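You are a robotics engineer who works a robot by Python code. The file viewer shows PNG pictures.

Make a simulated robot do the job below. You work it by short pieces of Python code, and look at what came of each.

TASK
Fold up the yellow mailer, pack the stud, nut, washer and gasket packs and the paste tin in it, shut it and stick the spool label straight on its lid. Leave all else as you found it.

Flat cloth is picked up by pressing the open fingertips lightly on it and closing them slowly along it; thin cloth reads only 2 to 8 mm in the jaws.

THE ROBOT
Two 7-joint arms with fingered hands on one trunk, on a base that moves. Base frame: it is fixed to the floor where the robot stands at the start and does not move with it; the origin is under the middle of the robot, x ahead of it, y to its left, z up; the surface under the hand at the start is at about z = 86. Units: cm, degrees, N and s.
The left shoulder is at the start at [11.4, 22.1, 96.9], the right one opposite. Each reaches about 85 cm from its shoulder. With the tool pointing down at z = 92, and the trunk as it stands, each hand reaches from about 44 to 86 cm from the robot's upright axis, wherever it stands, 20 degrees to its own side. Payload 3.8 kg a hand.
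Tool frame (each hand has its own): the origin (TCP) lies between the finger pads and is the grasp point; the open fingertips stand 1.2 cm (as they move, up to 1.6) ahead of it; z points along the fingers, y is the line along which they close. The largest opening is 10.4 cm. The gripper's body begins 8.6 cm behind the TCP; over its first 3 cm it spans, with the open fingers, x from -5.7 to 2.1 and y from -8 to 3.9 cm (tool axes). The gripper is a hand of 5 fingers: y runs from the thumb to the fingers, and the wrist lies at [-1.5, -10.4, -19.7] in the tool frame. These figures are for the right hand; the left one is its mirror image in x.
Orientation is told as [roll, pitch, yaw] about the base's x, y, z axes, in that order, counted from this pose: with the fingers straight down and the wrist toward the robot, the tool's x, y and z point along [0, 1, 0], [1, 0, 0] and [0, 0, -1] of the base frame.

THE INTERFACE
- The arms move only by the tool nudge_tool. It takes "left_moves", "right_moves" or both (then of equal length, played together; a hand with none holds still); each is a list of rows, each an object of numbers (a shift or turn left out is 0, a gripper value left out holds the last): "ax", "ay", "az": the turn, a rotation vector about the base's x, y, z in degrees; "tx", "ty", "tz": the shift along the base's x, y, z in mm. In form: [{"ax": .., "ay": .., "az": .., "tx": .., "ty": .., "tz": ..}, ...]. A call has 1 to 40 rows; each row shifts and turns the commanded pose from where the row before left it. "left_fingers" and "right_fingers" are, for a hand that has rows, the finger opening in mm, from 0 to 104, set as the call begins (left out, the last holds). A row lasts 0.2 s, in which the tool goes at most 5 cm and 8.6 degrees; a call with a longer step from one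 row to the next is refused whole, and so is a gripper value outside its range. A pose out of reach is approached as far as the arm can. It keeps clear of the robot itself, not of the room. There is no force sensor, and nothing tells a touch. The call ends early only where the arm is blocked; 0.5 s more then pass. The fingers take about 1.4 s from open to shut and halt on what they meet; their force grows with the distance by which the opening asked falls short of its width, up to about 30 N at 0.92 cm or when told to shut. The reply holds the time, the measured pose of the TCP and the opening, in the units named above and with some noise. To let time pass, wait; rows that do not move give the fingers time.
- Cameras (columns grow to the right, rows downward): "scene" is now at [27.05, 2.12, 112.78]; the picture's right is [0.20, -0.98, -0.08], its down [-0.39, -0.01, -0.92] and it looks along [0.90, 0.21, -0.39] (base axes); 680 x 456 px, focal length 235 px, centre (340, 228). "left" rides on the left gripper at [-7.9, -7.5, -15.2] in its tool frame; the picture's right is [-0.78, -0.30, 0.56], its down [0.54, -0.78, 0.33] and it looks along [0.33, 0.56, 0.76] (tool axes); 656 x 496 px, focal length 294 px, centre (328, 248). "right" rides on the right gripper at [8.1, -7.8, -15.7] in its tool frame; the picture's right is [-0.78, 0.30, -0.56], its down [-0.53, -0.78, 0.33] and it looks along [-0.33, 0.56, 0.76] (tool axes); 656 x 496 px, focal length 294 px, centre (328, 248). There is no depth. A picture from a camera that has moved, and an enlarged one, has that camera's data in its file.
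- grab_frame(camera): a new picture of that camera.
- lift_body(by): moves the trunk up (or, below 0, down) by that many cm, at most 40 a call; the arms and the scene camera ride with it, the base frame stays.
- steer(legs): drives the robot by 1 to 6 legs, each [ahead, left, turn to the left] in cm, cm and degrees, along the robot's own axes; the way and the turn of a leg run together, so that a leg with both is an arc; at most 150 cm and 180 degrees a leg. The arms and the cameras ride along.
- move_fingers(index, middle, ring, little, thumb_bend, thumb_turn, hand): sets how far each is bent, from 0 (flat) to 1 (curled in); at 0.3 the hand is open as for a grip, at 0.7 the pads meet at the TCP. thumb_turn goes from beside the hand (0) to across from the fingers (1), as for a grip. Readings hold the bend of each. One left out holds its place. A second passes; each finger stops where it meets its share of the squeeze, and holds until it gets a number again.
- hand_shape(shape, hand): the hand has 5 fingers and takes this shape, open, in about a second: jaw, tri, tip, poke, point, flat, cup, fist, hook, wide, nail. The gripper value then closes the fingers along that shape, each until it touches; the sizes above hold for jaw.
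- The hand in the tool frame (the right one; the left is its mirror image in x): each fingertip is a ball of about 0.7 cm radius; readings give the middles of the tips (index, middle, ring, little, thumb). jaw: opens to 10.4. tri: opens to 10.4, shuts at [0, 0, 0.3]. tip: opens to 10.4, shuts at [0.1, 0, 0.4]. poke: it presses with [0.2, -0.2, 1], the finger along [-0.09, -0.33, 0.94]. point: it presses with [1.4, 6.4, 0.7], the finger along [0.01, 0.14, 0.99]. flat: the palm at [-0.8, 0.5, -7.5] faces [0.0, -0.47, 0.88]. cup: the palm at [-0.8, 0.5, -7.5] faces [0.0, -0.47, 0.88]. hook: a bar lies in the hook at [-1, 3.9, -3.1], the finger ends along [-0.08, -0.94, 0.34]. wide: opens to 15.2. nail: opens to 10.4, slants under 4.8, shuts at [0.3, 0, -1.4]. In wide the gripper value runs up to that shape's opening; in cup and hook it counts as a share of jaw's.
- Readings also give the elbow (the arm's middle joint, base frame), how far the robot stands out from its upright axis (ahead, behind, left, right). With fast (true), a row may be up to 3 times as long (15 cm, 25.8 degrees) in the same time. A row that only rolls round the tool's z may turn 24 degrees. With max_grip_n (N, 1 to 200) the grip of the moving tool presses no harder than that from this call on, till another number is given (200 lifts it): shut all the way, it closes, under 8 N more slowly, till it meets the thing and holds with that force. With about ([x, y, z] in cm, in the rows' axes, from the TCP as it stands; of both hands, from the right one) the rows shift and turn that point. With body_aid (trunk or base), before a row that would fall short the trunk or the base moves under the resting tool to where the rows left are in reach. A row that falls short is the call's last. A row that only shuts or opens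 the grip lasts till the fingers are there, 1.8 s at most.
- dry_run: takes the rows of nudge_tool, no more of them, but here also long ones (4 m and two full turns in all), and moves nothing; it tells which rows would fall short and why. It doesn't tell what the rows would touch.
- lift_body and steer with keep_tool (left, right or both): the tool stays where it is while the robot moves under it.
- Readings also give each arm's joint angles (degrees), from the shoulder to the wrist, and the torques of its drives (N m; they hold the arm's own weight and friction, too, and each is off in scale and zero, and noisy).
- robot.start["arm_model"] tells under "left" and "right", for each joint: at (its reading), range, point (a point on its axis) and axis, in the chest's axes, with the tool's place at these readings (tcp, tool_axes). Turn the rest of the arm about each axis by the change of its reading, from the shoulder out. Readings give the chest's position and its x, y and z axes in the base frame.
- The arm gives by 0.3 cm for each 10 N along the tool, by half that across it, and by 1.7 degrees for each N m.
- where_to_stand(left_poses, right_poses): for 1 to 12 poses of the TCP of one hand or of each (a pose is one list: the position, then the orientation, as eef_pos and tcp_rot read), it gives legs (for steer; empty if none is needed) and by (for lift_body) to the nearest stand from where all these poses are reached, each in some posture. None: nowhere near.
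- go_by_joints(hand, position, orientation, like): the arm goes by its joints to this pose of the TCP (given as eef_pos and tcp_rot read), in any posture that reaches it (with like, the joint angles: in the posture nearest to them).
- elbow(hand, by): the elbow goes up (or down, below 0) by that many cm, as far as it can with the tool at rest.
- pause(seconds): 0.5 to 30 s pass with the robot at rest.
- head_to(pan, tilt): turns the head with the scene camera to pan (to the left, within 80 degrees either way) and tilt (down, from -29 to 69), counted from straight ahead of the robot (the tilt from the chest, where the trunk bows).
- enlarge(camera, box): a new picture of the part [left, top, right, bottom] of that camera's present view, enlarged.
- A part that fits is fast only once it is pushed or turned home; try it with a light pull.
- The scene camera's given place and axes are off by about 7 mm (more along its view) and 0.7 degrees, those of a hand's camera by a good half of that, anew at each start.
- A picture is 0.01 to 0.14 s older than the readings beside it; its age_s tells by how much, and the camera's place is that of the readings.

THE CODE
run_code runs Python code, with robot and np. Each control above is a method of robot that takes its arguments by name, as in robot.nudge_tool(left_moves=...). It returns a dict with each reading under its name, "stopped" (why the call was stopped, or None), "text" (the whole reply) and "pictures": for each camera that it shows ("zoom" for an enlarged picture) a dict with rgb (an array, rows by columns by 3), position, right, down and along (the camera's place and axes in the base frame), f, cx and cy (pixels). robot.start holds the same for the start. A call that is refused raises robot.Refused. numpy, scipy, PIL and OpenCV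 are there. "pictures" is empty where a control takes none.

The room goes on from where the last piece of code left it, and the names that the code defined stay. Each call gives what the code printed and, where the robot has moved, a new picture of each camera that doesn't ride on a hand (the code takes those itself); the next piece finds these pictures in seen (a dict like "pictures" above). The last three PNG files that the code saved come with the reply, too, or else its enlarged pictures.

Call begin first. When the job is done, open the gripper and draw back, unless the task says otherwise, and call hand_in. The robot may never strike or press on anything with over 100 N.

Request:
begin()

```text
The code runs in /workdir/runs/start0.
t: 0.0
left_eef_pos: [42.26, 31.78, 112.81]
left_tcp_rot: [0.0, 0.0, 0.1]
left_opening: 10.39
left_shape: jaw
left_bend: [0.3, 0.3, 0.3, 0.3, 0.3, 0.97]
left_fingertips: [[-0.64, 5.85, 0.34], [1.12, 5.87, 0.46], [2.77, 5.95, 0.07], [4.27, 5.71, -1.93], [-0.02, -5.88, 0.19]]
left_joint angles: [151.5, 69.9, -66.3, 104.9, 98.2, -115.2, 37.0]
left_joint torques: [7.21, -4.26, 3.65, -2.78, -0.34, 0.43, 0.01]
left_elbow: [20.54, 48.56, 106.2]
right_eef_pos: [48.89, -8.72, 107.58]
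right_tcp_rot: [0.0, -0.1, 0.0]
right_opening: 10.37
right_shape: jaw
right_bend: [0.3, 0.3, 0.3, 0.3, 0.3, 0.97]
right_fingertips: [[0.62, 5.86, 0.33], [-1.1, 5.89, 0.4], [-2.73, 5.91, -0.04], [-4.33, 5.66, -1.87], [-0.04, -5.9, 0.17]]
right_joint angles: [132.4, 34.0, -58.0, 105.6, -97.8, 115.1, -114.0]
right_joint torques: [12.1, -0.01, 6.04, -2.34, -0.76, -0.52, 0.17]
right_elbow: [34.96, -36.38, 107.81]
trunk travel left (down, up): [-7.5, 38.1]
robot x, y, heading: [-0.09, 0.07, 0.2]
stands out: [56.5, 31.6, 55.7, 43.9]
chest position: [7.76, -0.04, 98.35]
chest axes: [[0.9295, 0.0, -0.3689], [0.0, 1.0, -0.0001], [0.3689, 0.0001, 0.9295]]
head pan, tilt: [12.3, 1.6]
at 0 s; pictures: scene
```

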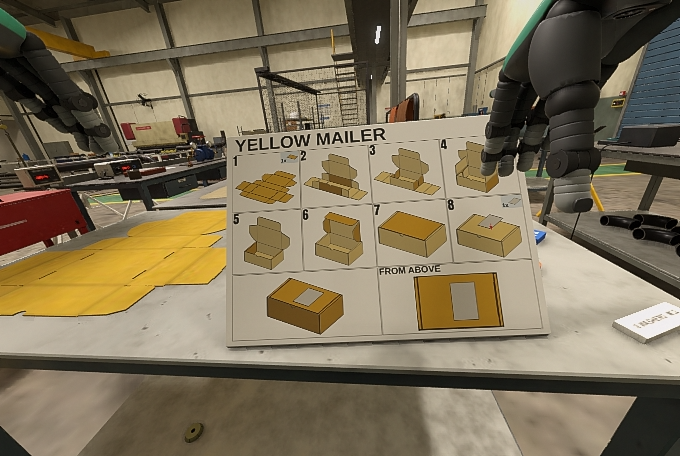

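```python
import json
print(robot.start.keys())
print({k:(v if k!='pictures' else None) for k,v in robot.start.items() if k not in('text',)})
from PIL import Image
def save(p,name):
    Image.fromarray(p['rgb']).save(name)
r=robot.enlarge(camera='scene',box=[225,120,385,270]); save(r['pictures']['zoom'],'a.png')
r=robot.enlarge(camera='scene',box=[365,120,545,270]); save(r['pictures']['zoom'],'b.png')
r=robot.enlarge(camera='scene',box=[225,240,555,350]); save(r['pictures']['zoom'],'c.png')
print(r['pictures']['zoom']['rgb'].shape)
```

```text
dict_keys(['stopped', 'text', 't', 'left_eef_pos', 'left_tcp_rot', 'left_opening', 'left_shape', 'left_bend', 'left_fingertips', 'left_joint angles', 'left_joint torques', 'left_elbow', 'right_eef_pos', 'right_tcp_rot', 'right_opening', 'right_shape', 'right_bend', 'right_fingertips', 'right_joint angles', 'right_joint torques', 'right_elbow', 'trunk travel left (down, up)', 'robot x, y, heading', 'stands out', 'chest position', 'chest axes', 'head pan, tilt', 'pictures', 'arm_model'])
{'stopped': None, 't': 0.0, 'left_eef_pos': [42.26, 31.78, 112.81], 'left_tcp_rot': [0.0, 0.0, 0.1], 'left_opening': 10.39, 'left_shape': 'jaw', 'left_bend': [0.3, 0.3, 0.3, 0.3, 0.3, 0.97], 'left_fingertips': [[-0.64, 5.85, 0.34], [1.12, 5.87, 0.46], [2.77, 5.95, 0.07], [4.27, 5.71, -1.93], [-0.02, -5.88, 0.19]], 'left_joint angles': [151.5, 69.9, -66.3, 104.9, 98.2, -115.2, 37.0], 'left_joint torques': [7.21, -4.26, 3.65, -2.78, -0.34, 0.43, 0.01], 'left_elbow': [20.54, 48.56, 106.2], 'right_eef_pos': [48.89, -8.72, 107.58], 'right_tcp_rot': [0.0, -0.1, 0.0], 'right_opening': 10.37, 'right_shape': 'jaw', 'right_bend': [0.3, 0.3, 0.3, 0.3, 0.3, 0.97], 'right_fingertips': [[0.62, 5.86, 0.33], [-1.1, 5.89, 0.4], [-2.73, 5.91, -0.04], [-4.33, 5.66, -1.87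], [-0.04, -5.9, 0.17]], 'right_joint angles': [132.4, 34.0, -58.0, 105.6, -97.8, 115.1, -114.0], 'right_joint torques': [12.1, -0.01, 6.04, -2.34, -0.76, -0.52, 0.17], 'right_elbow': [34.96, -36.38, 107.81], 'trunk travel left (down, up)': [-7.5, 38.1], 'robot x, y, heading': [-0.09, 0.07, 0.2], 'stands out': [56.5, 31.6, 55.7, 43.9], 'chest position': [7.76, -0.04, 98.35], 'chest axes': [[0.9295, 0.0, -0.3689], [0.0, 1.0, -0.0001], [0.3689, 0.0001, 0.9295]], 'head pan, tilt': [12.3, 1.6], 'pictures': None, 'arm_model': {'left': {'at': [151.48, 69.94, -66.31, 104.9, 98.23, -115.17, 37.0], 'range': [[-66.0, 170.0], [-23.0, 147.0], [-147.0, 147.0], [2.0, 144.0], [-164.0, 164.0], [-115.0, 115.0], [-172.0, 172.0]], 'point': [[3.96, 15.2, 0.02], [3.96, 22.1, 0.02], [5.39, 30.33, 2.66], [8.91, 48.6, 11.62], [9.56, 45.33, 22.0], [9.85, 33.17, 40.7], [14.55, 33.18, 37.84]], 'axis': [[0.0, -1.0, -0.0001], [-0.8788, -0.0001, 0.4771], [-0.1636, -0.9393, -0.3015], [0.9849, -0.1378, -0.1052], [-0.0132, 0.5451, -0.8383], [-0.312, -0.7987, -0.5145], [-0.8542, -0.0013, 0.52]], 'slides': [False, False, False, False, False, False, False], 'tcp': [26.84, 31.7, 26.22], 'tool_axes': [[-0.0012, 1.0, 0.0005], [0.9293, 0.0009, 0.3692], [0.3692, 0.0009, -0.9293]]}, 'right': {'at': [132.38, 34.03, -57.99, 105.61, -97.75, 115.12, -113.96], 'range': [[-66.0, 170.0], [-23.0, 147.0], [-147.0, 147.0], [2.0, 144.0], [-164.0, 164.0], [-115.0, 115.0], [-172.0, 172.0]], 'point': [[3.96, -15.21, 0.01], [3.96, -22.12, 0.01], [9.32, -27.02, 4.91], [21.81, -36.38, 18.44], [21.75, -28.73, 26.21], [17.93, -10.28, 38.14], [22.63, -10.28, 35.27]], 'axis': [[0.0, -1.0, -0.0001], [0.6742, 0.0001, -0.7385], [0.6121, -0.5596, 0.5588], [-0.7908, -0.4394, 0.4262], [-0.1714, 0.8274, 0.5349], [-0.4756, 0.406, -0.7804],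 [0.854, 0.0002, -0.5203]], 'slides': [False, False, False, False, False, False, False], 'tcp': [34.91, -8.78, 23.66], 'tool_axes': [[-0.0002, 1.0, 0.0001], [0.9295, 0.0001, 0.3689], [0.3689, 0.0001, -0.9295]]}}}
(456, 680, 3)
at 0 s; pictures: a.png, b.png, c.png
```

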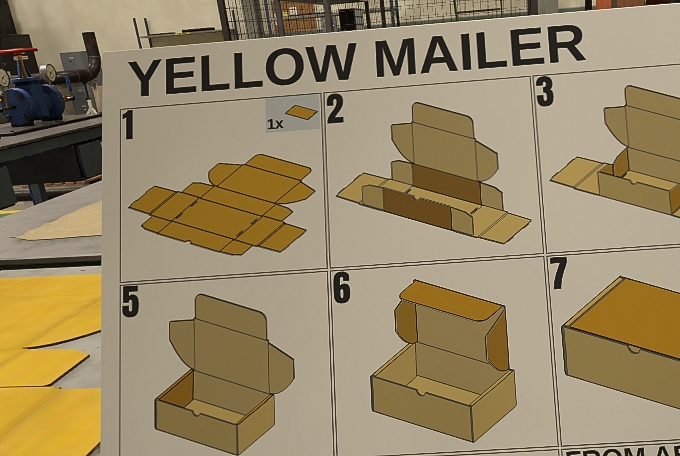

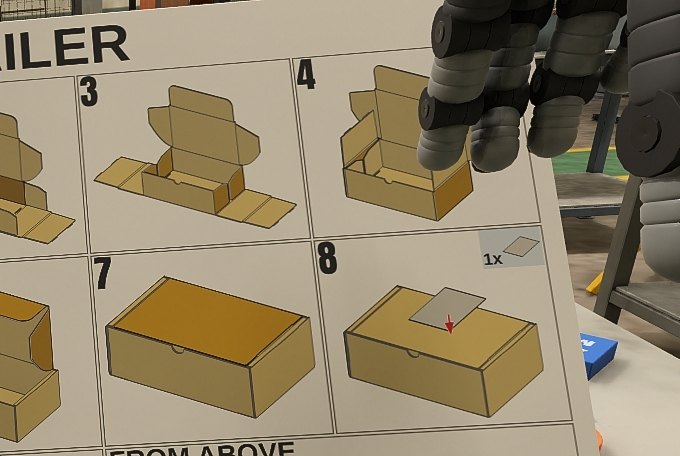

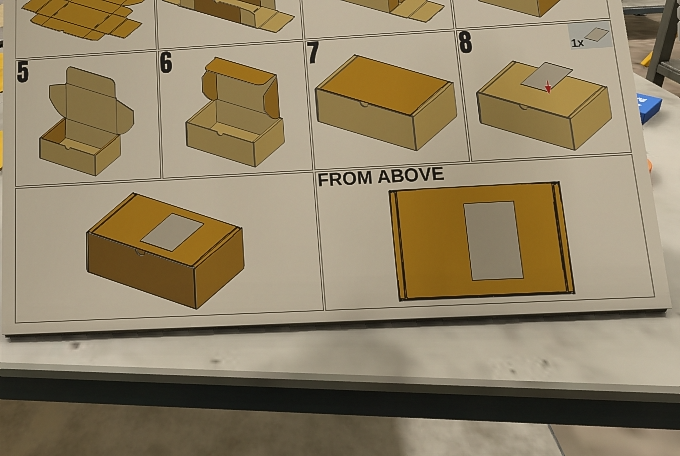

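```python
r=robot.enlarge(camera='scene',box=[230,150,310,210]); save(r['pictures']['zoom'],'a.png')
r=robot.enlarge(camera='scene',box=[295,145,375,205]); save(r['pictures']['zoom'],'b.png')
r=robot.enlarge(camera='scene',box=[365,140,445,200]); save(r['pictures']['zoom'],'c.png')
```

```text
at 0 s; pictures: a.png, b.png, c.png
```

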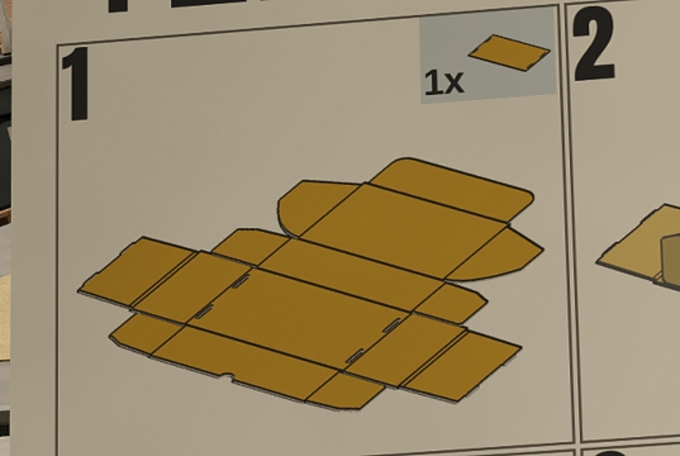

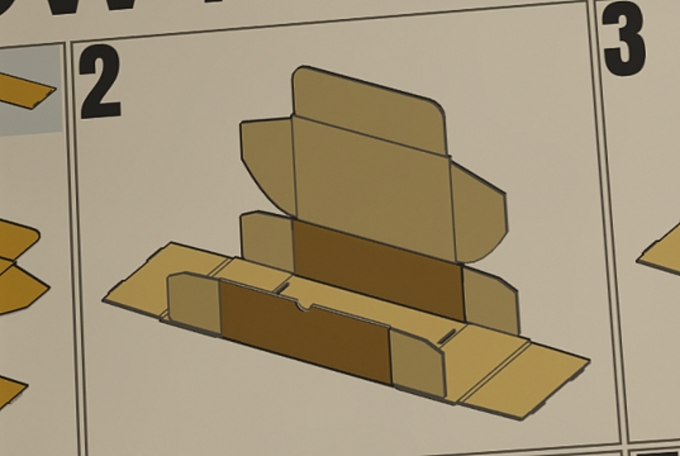

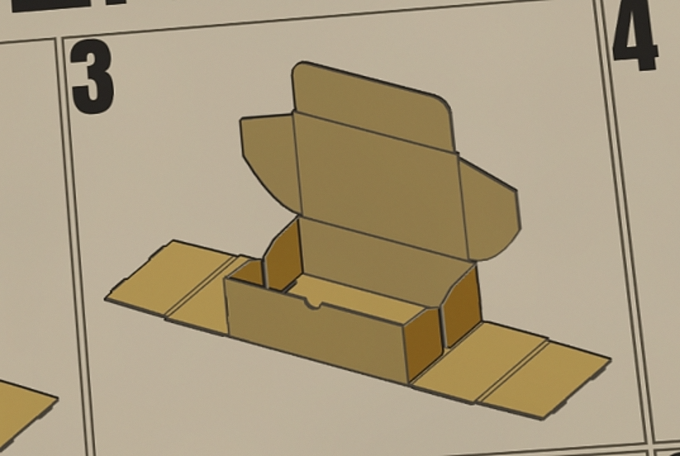

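```python
r=robot.enlarge(camera='scene',box=[435,135,515,200]); save(r['pictures']['zoom'],'a.png')
r=robot.enlarge(camera='scene',box=[235,205,375,275]); save(r['pictures']['zoom'],'b.png')
r=robot.enlarge(camera='scene',box=[400,260,520,340]); save(r['pictures']['zoom'],'c.png')
```

```text
at 0 s; pictures: a.png, b.png, c.png
```

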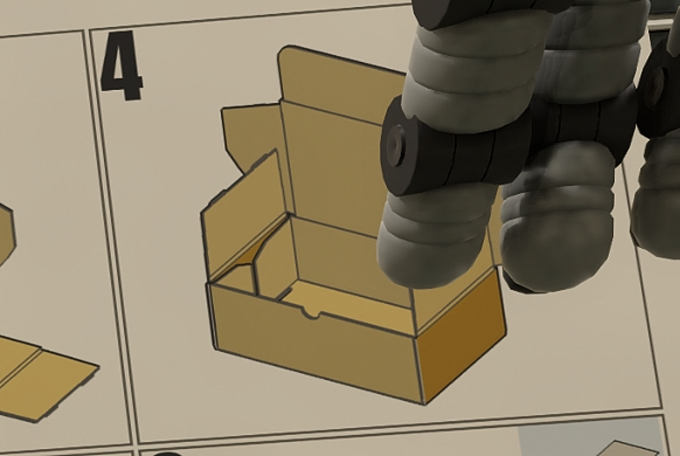

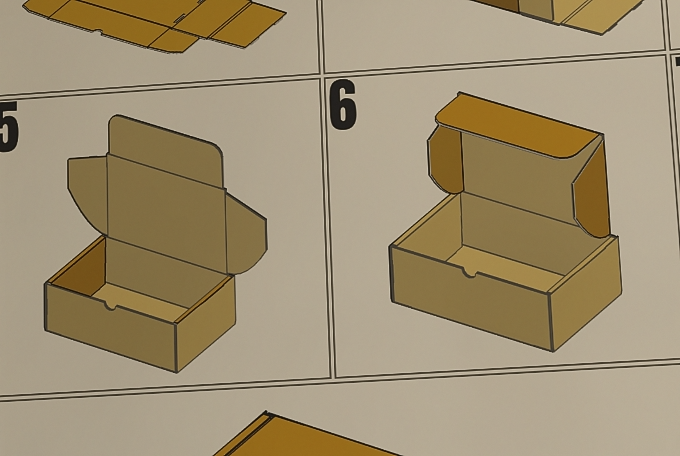

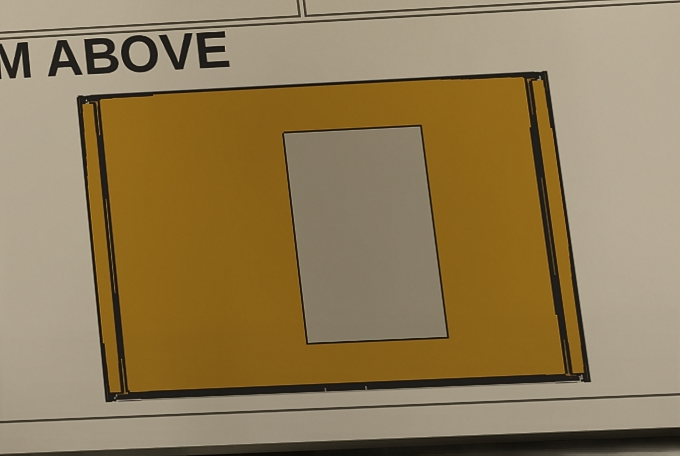

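```python
r=robot.lift_body(by=30); print(r['text'])
r=robot.head_to(pan=40,tilt=35); save(r['pictures']['scene'],'a.png')
r=robot.head_to(pan=-30,tilt=35); save(r['pictures']['scene'],'b.png')
r=robot.head_to(pan=0,tilt=35); print(r['text'])
```

```text
t: 4.3
left_eef_pos: [42.49, 31.67, 142.57]
left_tcp_rot: [0.0, -0.1, 0.0]
left_opening: 10.39
left_shape: jaw
left_bend: [0.3, 0.3, 0.3, 0.3, 0.3, 0.97]
left_fingertips: [[-0.64, 5.85, 0.34], [1.12, 5.87, 0.46], [2.77, 5.95, 0.07], [4.27, 5.71, -1.93], [-0.02, -5.88, 0.19]]
left_joint angles: [101.1, 58.2, -42.6, 97.1, 77.9, -114.8, 30.3]
left_joint torques: [11.81, -1.22, 4.22, -1.14, -0.31, 0.4, -0.01]
left_elbow: [17.98, 45.94, 135.6]
right_eef_pos: [49.03, -8.83, 137.32]
right_tcp_rot: [-0.1, -0.1, 0.1]
right_opening: 10.37
right_shape: jaw
right_bend: [0.3, 0.3, 0.3, 0.3, 0.3, 0.97]
right_fingertips: [[0.62, 5.86, 0.33], [-1.1, 5.89, 0.4], [-2.73, 5.91, -0.04], [-4.33, 5.66, -1.87], [-0.04, -5.9, 0.17]]
right_joint angles: [111.8, 32.8, -70.5, 92.8, -103.5, 100.9, -123.7]
right_joint torques: [14.86, -0.24, 7.5, -1.86, -0.67, -0.53, 0.13]
right_elbow: [26.05, -35.54, 140.38]
trunk travel left (down, up): [-37.5, 8.1]
robot x, y, heading: [-0.09, 0.07, 0.2]
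stands out: [56.6, 31.6, 53.6, 43.1]
chest position: [-2.35, 0.09, 130.36]
chest axes: [[0.9998, 0.0, -0.02], [0.0, 1.0, -0.0001], [0.02, 0.0001, 0.9998]]
head pan, tilt: [12.3, 1.6]
Traceback (most recent call last):
  File "code4", line 3, in <module>
    r=robot.head_to(pan=40,tilt=35); save(r['pictures']['scene'],'a.png')
                                          ~~~~~~~~~~~~~^^^^^^^^^
KeyError: 'scene'
at 6 s; pictures: scene
```

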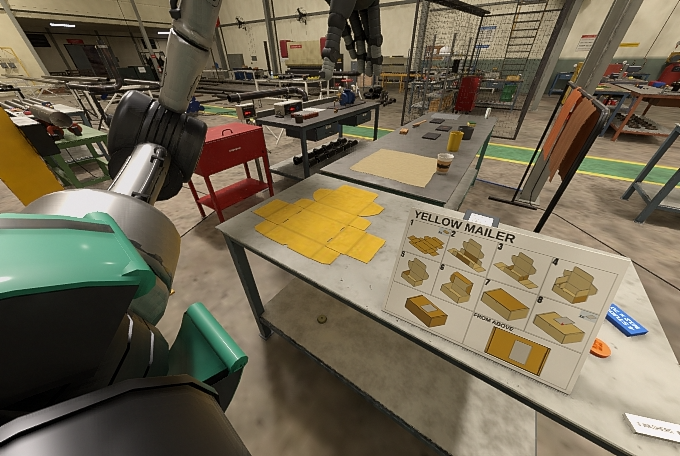

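```python
def shot(cam,name=None):
    r=robot.grab_frame(camera=cam); p=r['pictures'][cam]
    if name: save(p,name)
    return p
def zoom(cam,box,name):
    r=robot.enlarge(camera=cam,box=box); p=r['pictures']['zoom']; save(p,name); return p
robot.head_to(pan=-10,tilt=35)
p=shot('scene','a.png'); print({k:v for k,v in p.items() if k!='rgb'})
shot('left','b.png'); shot('right','c.png')
```

```text
{'position': array([ 10.19,  -1.65, 144.8 ]), 'right': array([-0.1751, -0.9845,  0.0035]), 'down': array([-0.5818,  0.1006, -0.8071]), 'along': array([ 0.7942, -0.1434, -0.5904]), 'f': 235.1, 'cx': 340.0, 'cy': 228.0, 'age_s': 0.048}
at 7 s; pictures: scene, a.png, b.png, c.png
```

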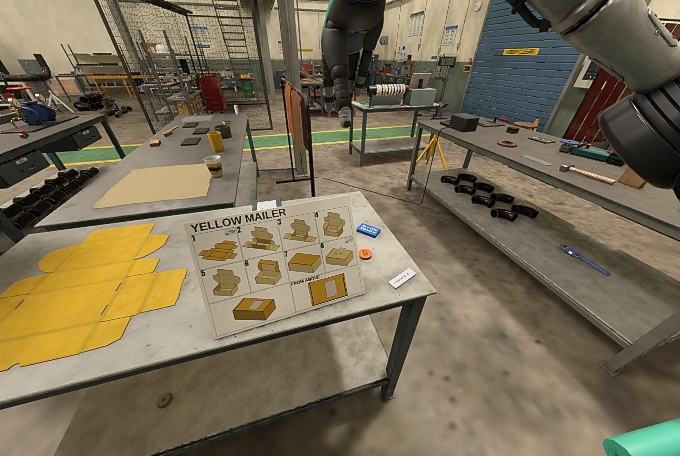

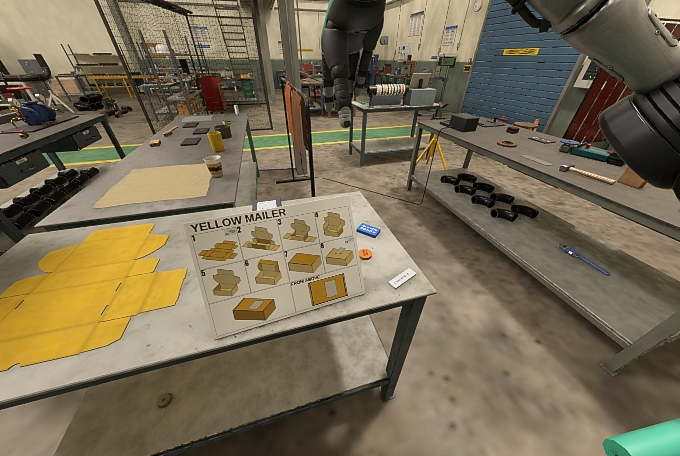

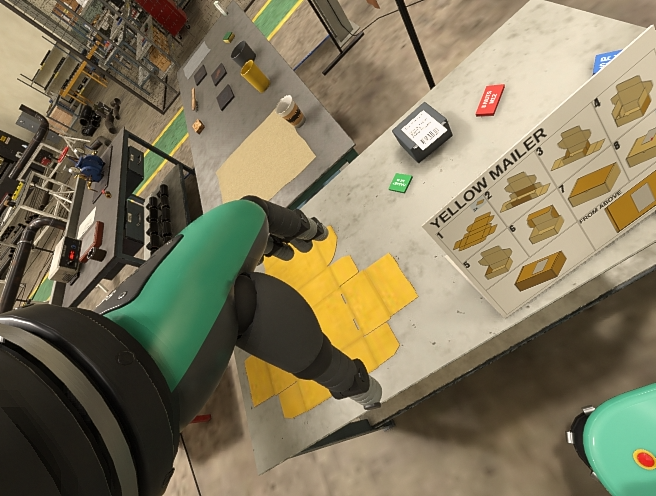

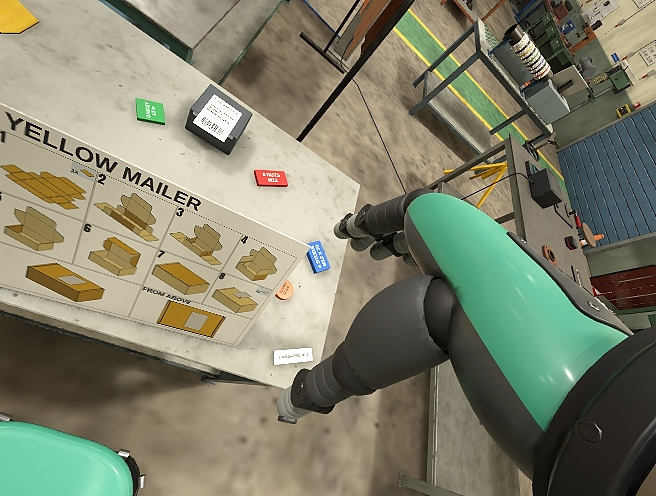

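```python
zoom('right',[125,70,305,200],'a.png')
zoom('right',[250,230,370,375],'b.png')
zoom('left',[375,75,525,200],'c.png')
```

```text
at 7 s; pictures: a.png, b.png, c.png
```

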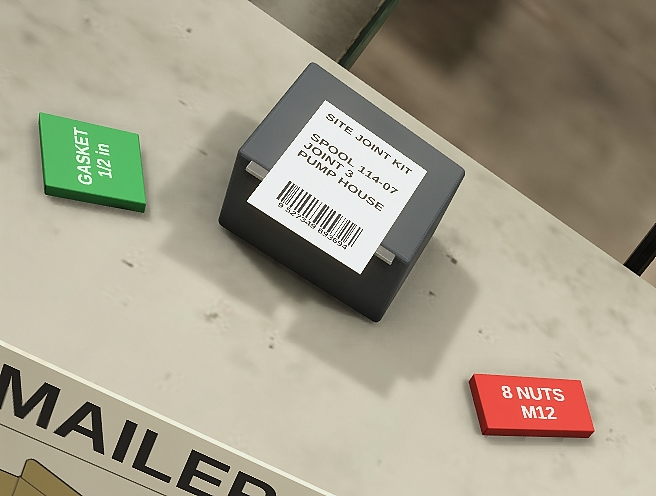

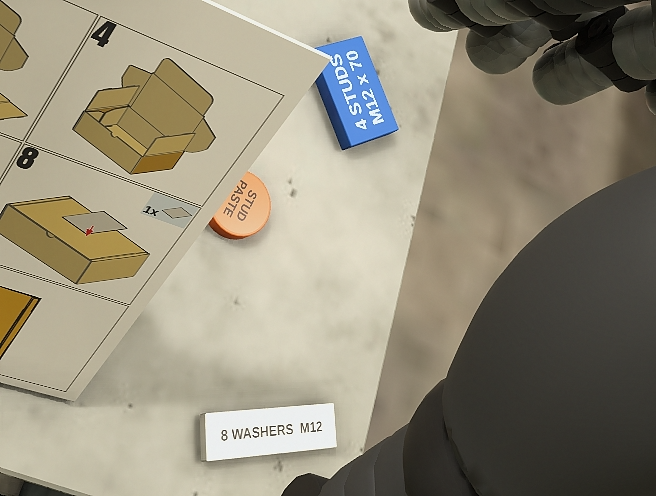

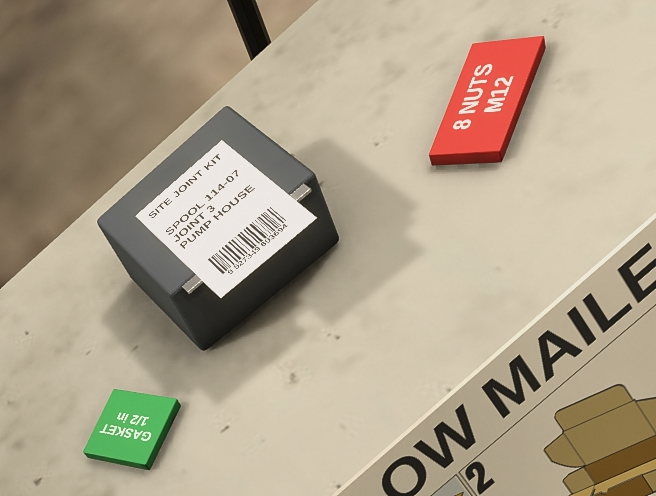

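```python
import cv2
from scipy.spatial.transform import Rotation as Rot
np.set_printoptions(precision=2,suppress=True)
def ray(p,u,v):
    d=np.array(p['along'])+np.array(p['right'])*(u-p['cx'])/p['f']+np.array(p['down'])*(v-p['cy'])/p['f']
    return np.array(p['position'],float),d/np.linalg.norm(d)
def onz(p,u,v,z):
    o,d=ray(p,u,v); return o+d*(z-o[2])/d[2]
def proj(p,X):
    X=np.asarray(X,float)-np.array(p['position'])
    a=X@np.array(p['along'])
    return np.stack([p['cx']+p['f']*(X@np.array(p['right']))/a,p['cy']+p['f']*(X@np.array(p['down']))/a],-1)
def tri(*obs):
    A=np.zeros((3,3));b=np.zeros(3);rs=[]
    for p,u,v in obs:
        o,d=ray(p,u,v);M=np.eye(3)-np.outer(d,d);A+=M;b+=M@o;rs.append((o,M))
    X=np.linalg.solve(A,b)
    return X,[round(float(np.linalg.norm(M@(X-o))),2) for o,M in rs]
def ortho(p,xr,yr,z,s=6,name=None,grid=10):
    # picture: up = +x, left = +y
    xs=np.arange(xr[1],xr[0],-1/s);ys=np.arange(yr[1],yr[0],-1/s)
    XX,YY=np.meshgrid(xs,ys,indexing='ij')
    P=np.stack([XX,YY,np.full_like(XX,z)],-1)
    uv=proj(p,P).astype(np.float32)
    im=cv2.remap(p['rgb'],uv[...,0],uv[...,1],cv2.INTER_CUBIC)
    im[((P-np.array(p['position']))@np.array(p['along']))<=0]=0
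    im=np.ascontiguousarray(im)
    if grid:
        ov=im.copy()
        for x in np.arange(np.ceil(xr[0]/grid)*grid,xr[1],grid):
            r=int(round((xr[1]-x)*s));cv2.line(ov,(0,r),(im.shape[1],r),(0,255,255),1)
        for y in np.arange(np.ceil(yr[0]/grid)*grid,yr[1],grid):
            c=int(round((yr[1]-y)*s));cv2.line(ov,(c,0),(c,im.shape[0]),(0,255,255),1)
        im=cv2.addWeighted(im,.7,ov,.3,0)
        for x in np.arange(np.ceil(xr[0]/grid)*grid,xr[1],grid):
            r=int(round((xr[1]-x)*s));cv2.putText(im,'%g'%x,(2,r-2),0,.4,(255,0,0),1)
        for y in np.arange(np.ceil(yr[0]/grid)*grid,yr[1],grid):
            c=int(round((yr[1]-y)*s));cv2.putText(im,'%g'%y,(c+2,12),0,.4,(255,0,0),1)
    if name: Image.fromarray(im).save(name)
    return im
pl=shot('left');pr=shot('right');ps=shot('scene')
print('nuts',tri((pl,490,100),(pr,271,178)))
print('gasket',tri((pl,401,182),(pr,150,110)))
print('table corner',tri((ps,437,292),(pr,300,393)))
print('table corner2',tri((ps,360,191),(pr,361,184),(pl,531,0)))
print('washer',tri((ps,402,277),(pr,293,355)))
ortho(pl,(20,130),(-50,120),86,5,'a.png'); ortho(pr,(20,130),(-50,120),86,5,'b.png'); ortho(ps,(20,130),(-50,120),86,5,'c.png');
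```

```text
nuts (array([99.12, -5.55, 85.27]), [0.42, 0.42])
gasket (array([91.29, 25.68, 88.34]), [0.48, 0.48])
table corner (array([ 50.79, -37.94,  86.29]), [1.28, 1.28])
table corner2 (array([122.92, -33.18,  84.39]), [0.41, 1.04, 1.39])
washer (array([ 57.44, -30.6 ,  87.74]), [0.16, 0.16])
at 7 s; pictures: a.png, b.png, c.png
```

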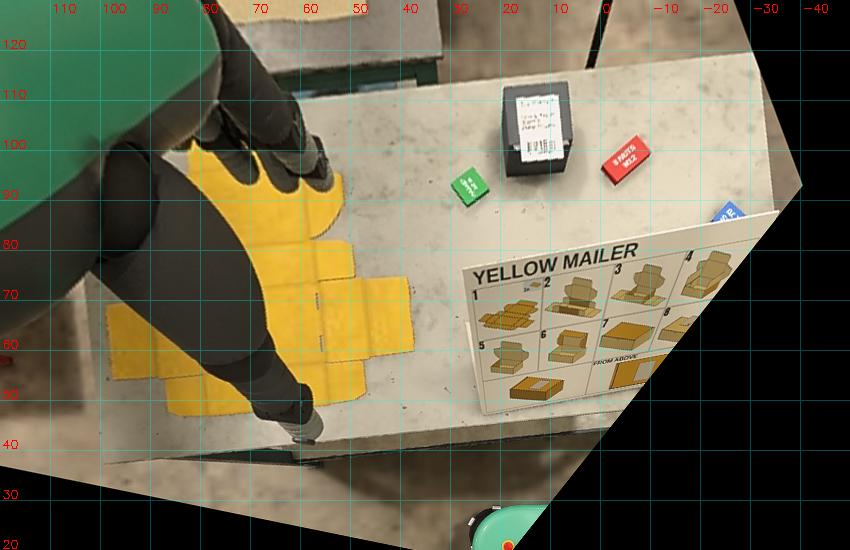

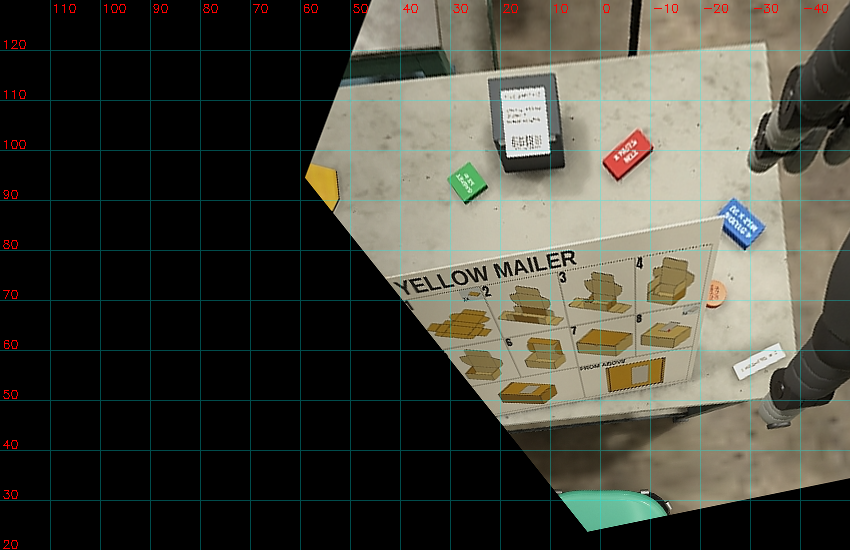

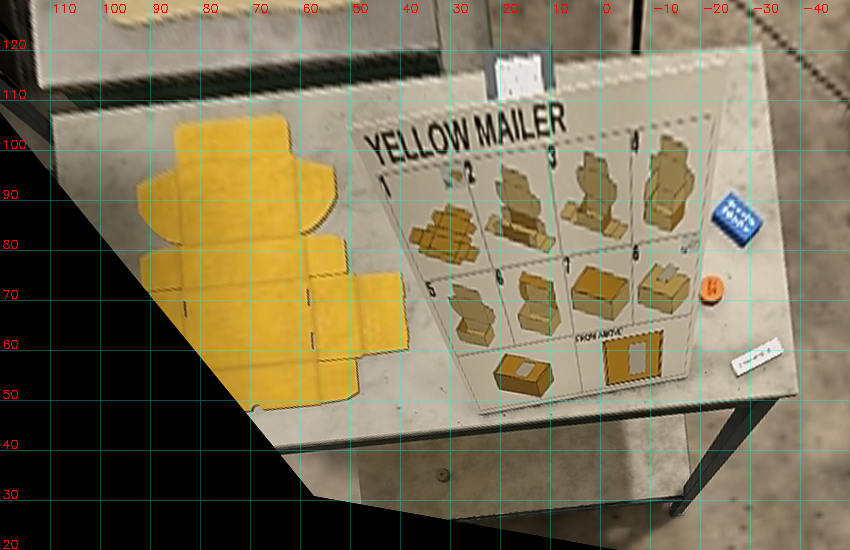

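```python
r=robot.steer(legs=[[0,0,5.3],[0,63,0]]); print(r['text'])
robot.head_to(pan=0,tilt=45)
ps=shot('scene','a.png');pl=shot('left','b.png');pr=shot('right','c.png')
```

```text
t: 12.2
left_eef_pos: [33.13, 98.0, 142.86]
left_tcp_rot: [0.1, -0.2, 5.6]
left_opening: 10.39
left_shape: jaw
left_bend: [0.3, 0.3, 0.3, 0.3, 0.3, 0.97]
left_fingertips: [[-0.64, 5.85, 0.34], [1.12, 5.87, 0.46], [2.77, 5.95, 0.07], [4.27, 5.71, -1.93], [-0.02, -5.88, 0.19]]
left_joint angles: [101.3, 58.1, -42.6, 96.9, 77.9, -114.9, 30.3]
left_joint torques: [11.67, -1.12, 4.23, -0.85, -0.33, 0.43, 0.02]
left_elbow: [7.61, 109.59, 135.4]
right_eef_pos: [43.6, 58.31, 137.48]
right_tcp_rot: [0.1, 0.0, 5.7]
right_opening: 10.37
right_shape: jaw
right_bend: [0.3, 0.3, 0.3, 0.3, 0.3, 0.97]
right_fingertips: [[0.62, 5.86, 0.33], [-1.1, 5.89, 0.4], [-2.73, 5.91, -0.04], [-4.33, 5.66, -1.87], [-0.04, -5.9, 0.17]]
right_joint angles: [111.9, 32.8, -70.4, 92.7, -103.4, 101.0, -123.8]
right_joint torques: [14.08, 0.23, 7.24, -1.35, -0.68, -0.74, 0.16]
right_elbow: [23.22, 29.72, 140.69]
trunk travel left (down, up): [-37.4, 8.3]
robot x, y, heading: [-6.29, 62.52, 5.7]
stands out: [56.5, 32.6, 53.4, 43.2]
chest position: [-8.26, 62.03, 130.41]
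chest axes: [[0.995, 0.0979, -0.0196], [-0.0979, 0.9952, 0.0011], [0.0196, 0.0008, 0.9998]]
head pan, tilt: [-10.1, 35.1]
at 13 s; pictures: scene, a.png, b.png, c.png
```

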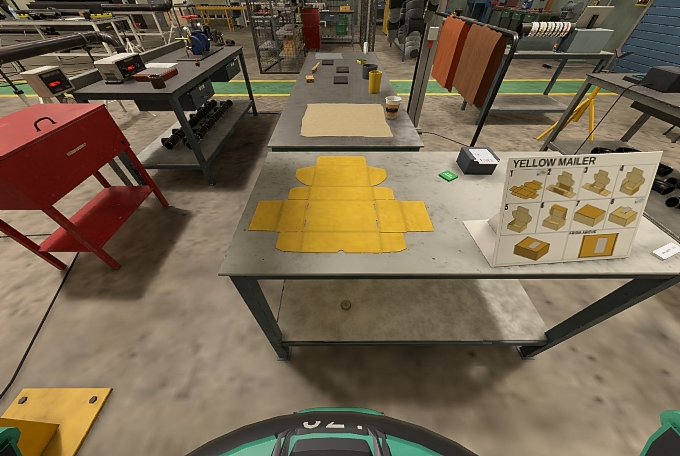

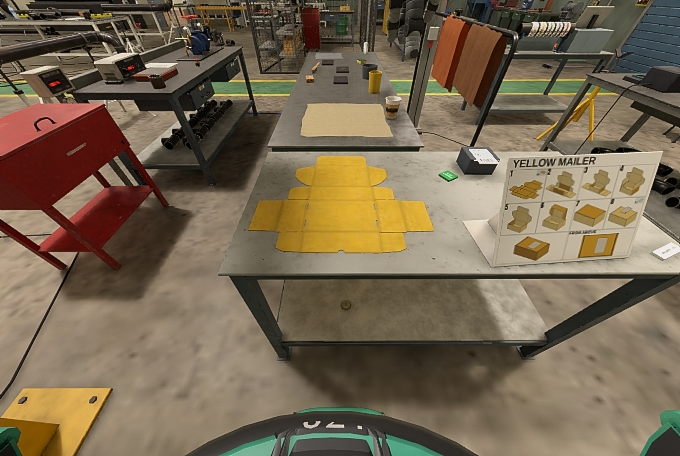

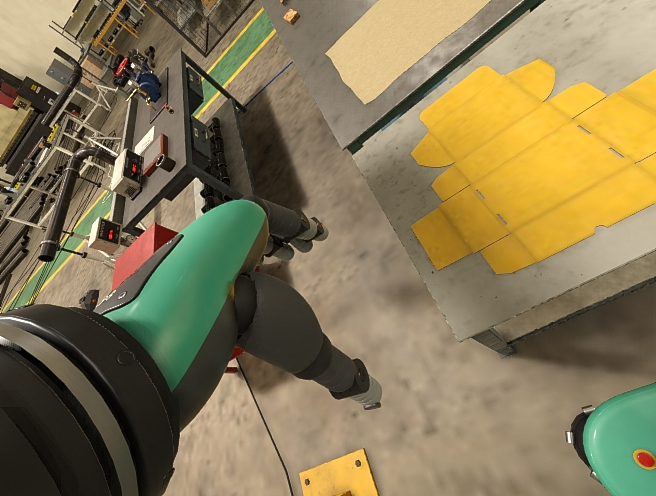

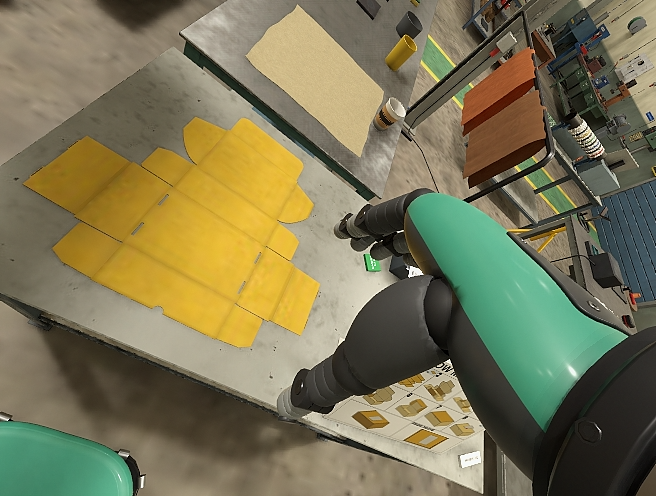

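```python
TH=5.5; O=np.array([65.,70.,0.])
RT=Rot.from_euler('z',TH,degrees=True).as_matrix()
def toT(X): return (np.asarray(X,float)-O)@RT
def toB(X): return np.asarray(X,float)@RT.T+O
def camT(p):
    q=dict(p); q['position']=toT(p['position'])
    for k in('right','down','along'): q[k]=np.array(p[k])@RT
    return q
def shot(cam,name=None):
    r=robot.grab_frame(camera=cam); p=r['pictures'][cam]
    if name: save(p,name)
    return camT(p)
def zoom(cam,box,name=None):
    r=robot.enlarge(camera=cam,box=[int(b) for b in box]); p=r['pictures']['zoom']
    if name: save(p,name)
    return camT(p)
zs=zoom('scene',[235,140,445,280],'a.png')
zr=zoom('right',[15,100,335,360])
zl=zoom('left',[400,50,656,290])
ortho(zs,(-30,50),(-36,36),86.2,10,'b.png',5);ortho(zr,(-30,50),(-36,36),86.2,10,'c.png',5);
```

```text
at 13 s; pictures: a.png, b.png, c.png
```

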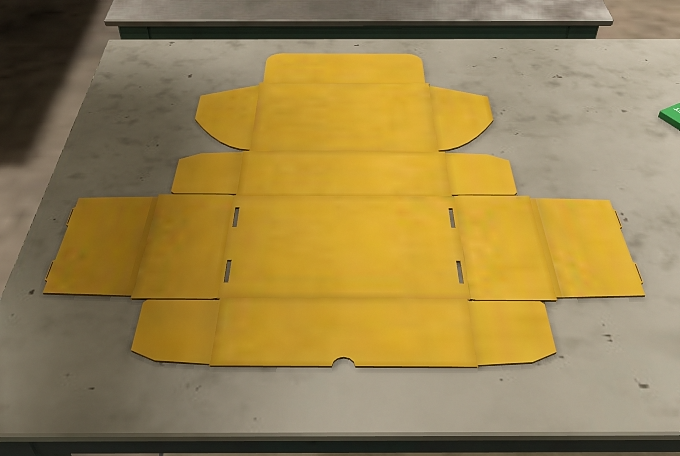

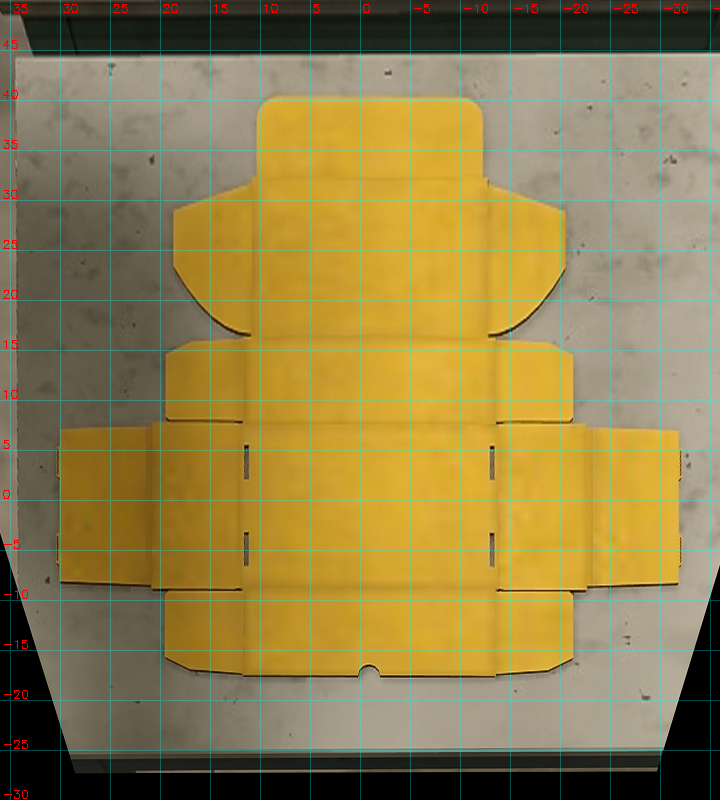

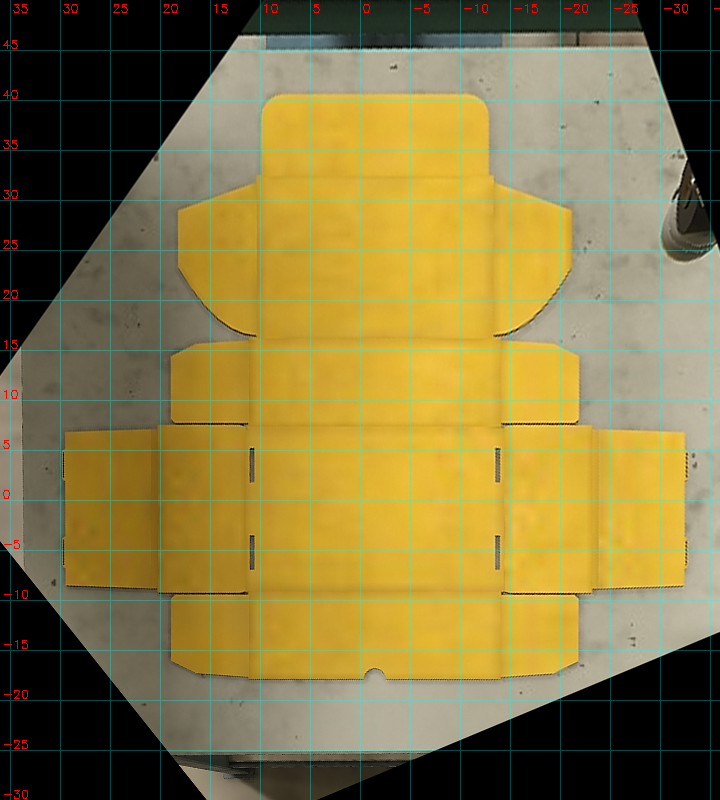

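```python
O=toB([-0.8,-1.1,0])
R0=np.array([[0,1,0],[1,0,0],[0,0,-1]],float).T
S={}
def upd(r):
    for k,v in r.items():
        if k not in('pictures','text'): S[k]=v
    return r
def E(roll=0,pitch=0,yaw=0): return Rot.from_euler('xyz',[roll,pitch,yaw],degrees=True).as_matrix()@R0
def eul(R): return Rot.from_matrix(R@R0.T).as_euler('xyz',degrees=True)
def meas(h): return toT(S[h+'_eef_pos']),RT.T@E(*S[h+'_tcp_rot'])
def tips(h):
    p,R=meas(h); return p+np.array(S[h+'_fingertips'])@R.T
upd(robot.pause(seconds=0.5))
fk={}
for b in [0,0.15,0.3,0.45,0.6,0.7,0.85,1.0]:
    r=upd(robot.move_fingers(hand='right',index=b,middle=b,ring=b,little=b,thumb_bend=0,thumb_turn=0))
    fk[b]=np.array(r['right_fingertips']); print(b,r['right_bend'],r['right_fingertips'])
r=upd(robot.move_fingers(hand='right',index=0,middle=0,ring=0,little=0))
for tt in [0,0.5,1]:
  for tb in [0,0.3,0.6,1]:
    r=upd(robot.move_fingers(hand='right',thumb_bend=tb,thumb_turn=tt)); print(tt,tb,r['right_bend'][4:],r['right_fingertips'][4])
for sh in ['poke','point','flat','hook','nail','tip','jaw']:
    r=upd(robot.hand_shape(hand='right',shape=sh)); print(sh,r['right_bend'],r['right_fingertips'],r['right_opening'])
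```

```text
0 [0.08, 0.04, 0.0, 0.13, 0.05, 0.6] [[1.13, 8.75, -1.5], [-1.11, 10.15, -1.53], [-3.33, 9.79, -2.41], [-5.03, 6.81, -2.67], [5.58, -7.58, -2.03]]
0.15 [0.14, 0.15, 0.15, 0.14, 0.04, 0.17] [[0.94, 8.0, -0.85], [-1.05, 8.46, -0.29], [-2.97, 8.02, -0.87], [-4.8, 6.82, -2.7], [10.03, -5.73, -6.67]]
0.3 [0.3, 0.3, 0.3, 0.29, 0.1, 0.01] [[0.54, 5.83, 0.33], [-1.06, 5.93, 0.46], [-2.81, 6.01, -0.01], [-4.37, 5.71, -1.89], [10.81, -4.26, -8.84]]
0.45 [0.43, 0.45, 0.45, 0.44, 0.0, 0.03] [[0.57, 4.13, 0.38], [-1.09, 4.0, 0.47], [-2.8, 4.04, 0.08], [-4.26, 4.2, -1.25], [10.77, -4.73, -9.11]]
0.6 [0.61, 0.6, 0.6, 0.46, 0.0, 0.03] [[0.56, 1.95, 0.43], [-1.11, 2.04, 0.39], [-2.8, 2.03, 0.02], [-4.71, 3.8, -1.13], [10.77, -4.73, -9.11]]
0.7 [0.7, 0.7, 0.7, 0.56, 0.0, 0.03] [[0.58, 0.72, 0.36], [-1.07, 0.71, 0.44], [-2.8, 0.79, -0.01], [-4.25, 2.35, -0.92], [10.77, -4.73, -9.11]]
0.85 [0.78, 0.82, 0.82, 0.69, 0.0, 0.03] [[0.43, -0.93, -0.86], [-1.04, -1.25, -2.05], [-2.42, -1.49, -2.35], [-4.18, 0.91, -0.99], [10.77, -4.73, -9.11]]
1.0 [0.87, 0.95, 0.94, 0.78, 0.0, 0.03] [[0.41, -1.77, -3.11], [-0.95, -1.53, -5.0], [-2.42, -1.96, -5.23], [-3.55, -1.16, -1.99], [10.77, -4.73, -9.11]]
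0 0 [0.0, 0.03] [10.77, -4.73, -9.11]
0 0.3 [0.29, 0.01] [10.81, -2.72, -8.04]
0 0.6 [0.4, 0.12] [9.59, 0.49, -6.67]
0 1 [1.0, 0.11] [4.04, 4.26, -5.2]
0.5 0 [0.2, 0.41] [7.92, -6.48, -3.35]
0.5 0.3 [0.32, 0.53] [7.09, -5.54, -2.11]
0.5 0.6 [0.01, 0.44] [6.72, -3.44, -1.35]
0.5 1 [0.97, 0.28] [4.07, 2.92, -2.62]
1 0 [0.05, 0.5] [6.68, -7.29, -2.7]
1 0.3 [0.3, 0.98] [0.14, -5.98, 0.2]
1 0.6 [0.32, 1.0] [-0.23, -3.48, 0.43]
1 1 [0.78, 0.82] [0.66, 1.91, -0.55]
poke [0.65, 0.9, 0.93, 0.93, 1.0, 0.94] [[0.09, 0.6, 0.54], [-0.88, -0.27, -4.14], [-2.56, -0.72, -5.19], [-3.92, -0.93, -5.68], [1.08, -0.05, -3.93]] 0.0
point [0.28, 0.96, 0.96, 0.96, 1.0, 0.6] [[1.23, 6.02, 0.29], [-0.95, -0.68, -5.15], [-2.56, -1.04, -5.69], [-3.69, -1.02, -6.07], [1.75, 3.25, -2.78]] 0.0
flat [0.04, 0.06, 0.05, 0.14, 0.33, 0.23] [[1.12, 9.17, -1.82], [-1.13, 9.73, -1.15], [-3.27, 9.33, -1.79], [-5.65, 6.79, -2.94], [4.01, 5.6, -4.76]] 0.0
hook [0.58, 0.51, 0.54, 0.61, 0.77, 0.16] [[0.8, 3.48, -1.58], [-1.13, 3.83, -0.89], [-2.83, 3.39, -1.41], [-4.73, 2.54, -2.87], [4.78, 4.86, -4.18]] 4.01
nail [0.31, 0.91, 0.94, 0.94, 0.32, 0.9] [[-0.02, 5.93, 0.18], [-0.86, -0.18, -4.3], [-2.57, -0.71, -5.26], [-3.73, -0.77, -5.82], [0.85, -5.49, 0.21]] 9.36
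tip [0.31, 0.93, 0.95, 0.96, 0.3, 0.97] [[-0.02, 5.93, 0.18], [-0.93, -0.31, -4.7], [-2.55, -0.63, -5.55], [-3.57, -0.76, -6.14], [-0.01, -5.89, 0.25]] 9.73
jaw [0.32, 0.34, 0.36, 0.4, 0.3, 0.97] [[0.55, 5.39, 0.39], [-1.08, 5.45, 0.37], [-2.65, 5.13, 0.18], [-4.38, 4.81, -1.41], [-0.01, -5.89, 0.25]] 10.02
at 48 s; pictures: scene
```

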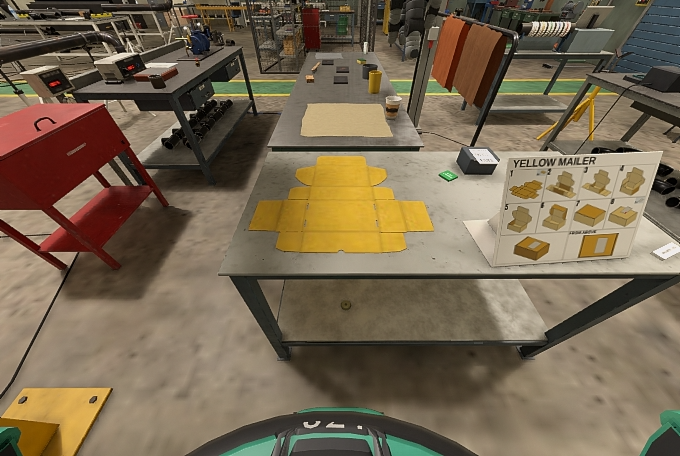

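```python
AM=robot.start['arm_model']
def FK(h,q,full=False):
    m=AM[h];R=np.eye(3);t=np.zeros(3);pts=[];axs=[]
    for i in range(7):
        a=np.array(m['axis'][i]);c=np.array(m['point'][i])
        pts.append(R@c+t);axs.append(R@a)
        Ri=Rot.from_rotvec(a/np.linalg.norm(a)*np.radians(q[i]-m['at'][i])).as_matrix()
        t=t+R@(c-Ri@c);R=R@Ri
    p=R@np.array(m['tcp'])+t;Rt=R@np.array(m['tool_axes']).T
    return (p,Rt,np.array(pts),np.array(axs)) if full else (p,Rt)
def chestT(): return toT(S['chest position']),RT.T@np.array(S['chest axes']).T
def IK(h,p,R,q0=None,chest=None,n=80,mar=2):
    c,C=chest if chest else chestT()
    pc=C.T@(np.asarray(p,float)-c);Rc=C.T@R
    rg=np.array(AM[h]['range']);q=np.array(S[h+'_joint angles'] if q0 is None else q0,float)
    for it in range(n):
        f,Rf,pts,axs=FK(h,q,True)
        e=np.r_[pc-f,20*Rot.from_matrix(Rc@Rf.T).as_rotvec()]
        if np.linalg.norm(e)<0.05: break
        J=np.c_[np.cross(axs,f-pts),20*axs].T
        free=np.ones(7,bool)
        for k in range(3):
            Jf=J*free
            dq=np.degrees(Jf.T@np.linalg.solve(Jf@Jf.T+1.0*np.eye(6),e))
            bad=((q<=rg[:,0]+mar+1e-6)&(dq<0))|((q>=rg[:,1]-mar-1e-6)&(dq>0))
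            if not bad.any(): break
            free&=~bad
        dq*=min(1,15/max(1e-9,abs(dq).max()))
        q=np.clip(q+dq,rg[:,0]+mar,rg[:,1]-mar)
    return q,float(np.linalg.norm(e))
upd(robot.pause(seconds=0.5))
for h in('left','right'):
    c,C=chestT();f,Rf=FK(h,S[h+'_joint angles']);print(h,c+C@f,meas(h)[0])
CMD={}
def sync(*hs):
    for h in hs or('left','right'): CMD[h]=meas(h)
sync()
def mkrows(paths,v=4.0,w=8.0):
    # paths: {hand:[(pos,R),...]} equal lengths; v cm/row, w deg/row
    cur={h:CMD[h] for h in paths};rows={h:[] for h in paths};poses={h:[] for h in paths}
    for i in range(len(next(iter(paths.values())))):
        n=1;d={}
        for h in paths:
            p,R=paths[h][i];p=cur[h][0] if p is None else np.asarray(p,float);R=cur[h][1] if R is None else R
            rv=Rot.from_matrix(R@cur[h][1].T).as_rotvec();d[h]=(p-cur[h][0],rv,p,R)
            n=max(n,int(np.ceil(np.linalg.norm(d[h][0])/v-1e-6)),int(np.ceil(np.degrees(np.linalg.norm(rv))/w-1e-6)))
        for h in paths:
            dp,rv,p,R=d[h];t=RT@dp*10/n;a=np.degrees(RT@rv)/n
            for k in range(n):
                rows[h].append(dict(tx=float(t[0]),ty=float(t[1]),tz=float(t[2]),ax=float(a[0]),ay=float(a[1]),az=float(a[2])))
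                poses[h].append((cur[h][0]+dp*(k+1)/n,Rot.from_rotvec(rv*(k+1)/n).as_matrix()@cur[h][1]))
            cur[h]=(p,R)
    return rows,poses
def norm(x):
    return [x] if isinstance(x,tuple) else list(x)
def rep(*hs):
    for h in hs or('left','right'):
        p,R=meas(h);e=p-CMD[h][0];er=np.degrees(Rot.from_matrix(R@CMD[h][1].T).as_rotvec())
        print(h,'p',p,'eul',eul(R).round(0),'err',e,er.round(1),'open',S[h+'_opening'],'q',np.round(S[h+'_joint angles']))
class Stop(Exception): pass
def go(L=None,R=None,v=4.0,w=8.0,lf=None,rf=None,quiet=False,**kw):
    paths={}
    if L is not None: paths['left']=norm(L)
    if R is not None: paths['right']=norm(R)
    rows,poses=mkrows(paths,v,w);N=len(next(iter(rows.values())))
    for s in range(0,N,40):
        a={h+'_moves':rows[h][s:s+40] for h in rows}
        if lf is not None and s==0:a['left_fingers']=lf
        if rf is not None and s==0:a['right_fingers']=rf
        r=upd(robot.nudge_tool(**a,**kw))
        for h in rows: CMD[h]=poses[h][min(s+40,N)-1]
        if r['stopped']:
            print('STOPPED',r['stopped']);print(r['text'][:600]);rep(*paths);sync(*paths);raise Stop()
    if not quiet: rep(*paths)
    return r
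def dry(L=None,R=None):
    paths={}
    if L is not None: paths['left']=norm(L)
    if R is not None: paths['right']=norm(R)
    rows,poses=mkrows(paths,400,170)
    r=robot.dry_run(**{h+'_moves':rows[h] for h in rows});print(r['text']);return r
r=upd(robot.lift_body(by=-12));sync();rep();print(chestT())
dry(R=([0,-10,95],E()))
```

```text
left [-28.33  32.1  142.82] [-28.15  32.23 142.84]
right [-21.66  -8.43 137.41] [-21.58  -8.36 137.44]
left p [-28.37  32.06 130.91] eul [ 0. -0.  0.] err [0. 0. 0.] [0. 0. 0.] open 10.39 q [ 110.   62.  -45.  100.   83. -115.   33.]
right p [-21.65  -8.25 125.55] eul [-0. -0.  0.] err [0. 0. 0.] [0. 0. 0.] open 10.29 q [ 116.   34.  -67.   98. -103.  104. -121.]
(array([-70.56,   0.31, 118.42]), array([[ 0.99, -0.  ,  0.11],
       [ 0.  ,  1.  ,  0.  ],
       [-0.11,  0.  ,  0.99]]))
every row is in reach
right fingertips at the last pose, as now bent (base frame): [[70.6, 59.9, 94.5], [71.3, 58.3, 94.5], [71.5, 56.7, 94.8], [71.4, 55.1, 96.8], [59.4, 58.2, 94.7]]
at 50 s; pictures: scene
```

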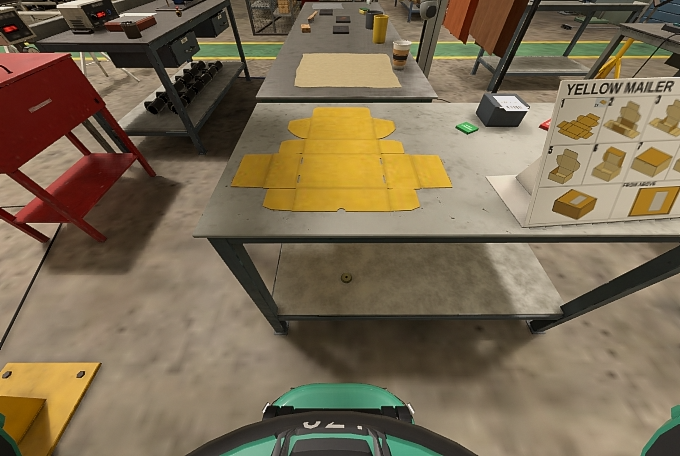

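```python
go(L=[([-22,16,112],E(0,-40,-10)),([-18,10,98],E(0,-75,-15))])
p=shot('left','a.png');print(p['position'])
shot('right','b.png')
```

```text
left p [-21.48  16.44 111.95] eul [ -0. -40. -10.] err [-3.48  6.44 13.95] [ 7.6 34.4  4.6] open 10.4 q [ 70.  75. -58. 144.  22. -60.  71.]
[-38.18  11.34 119.03]
at 52 s; pictures: scene, a.png, b.png
```

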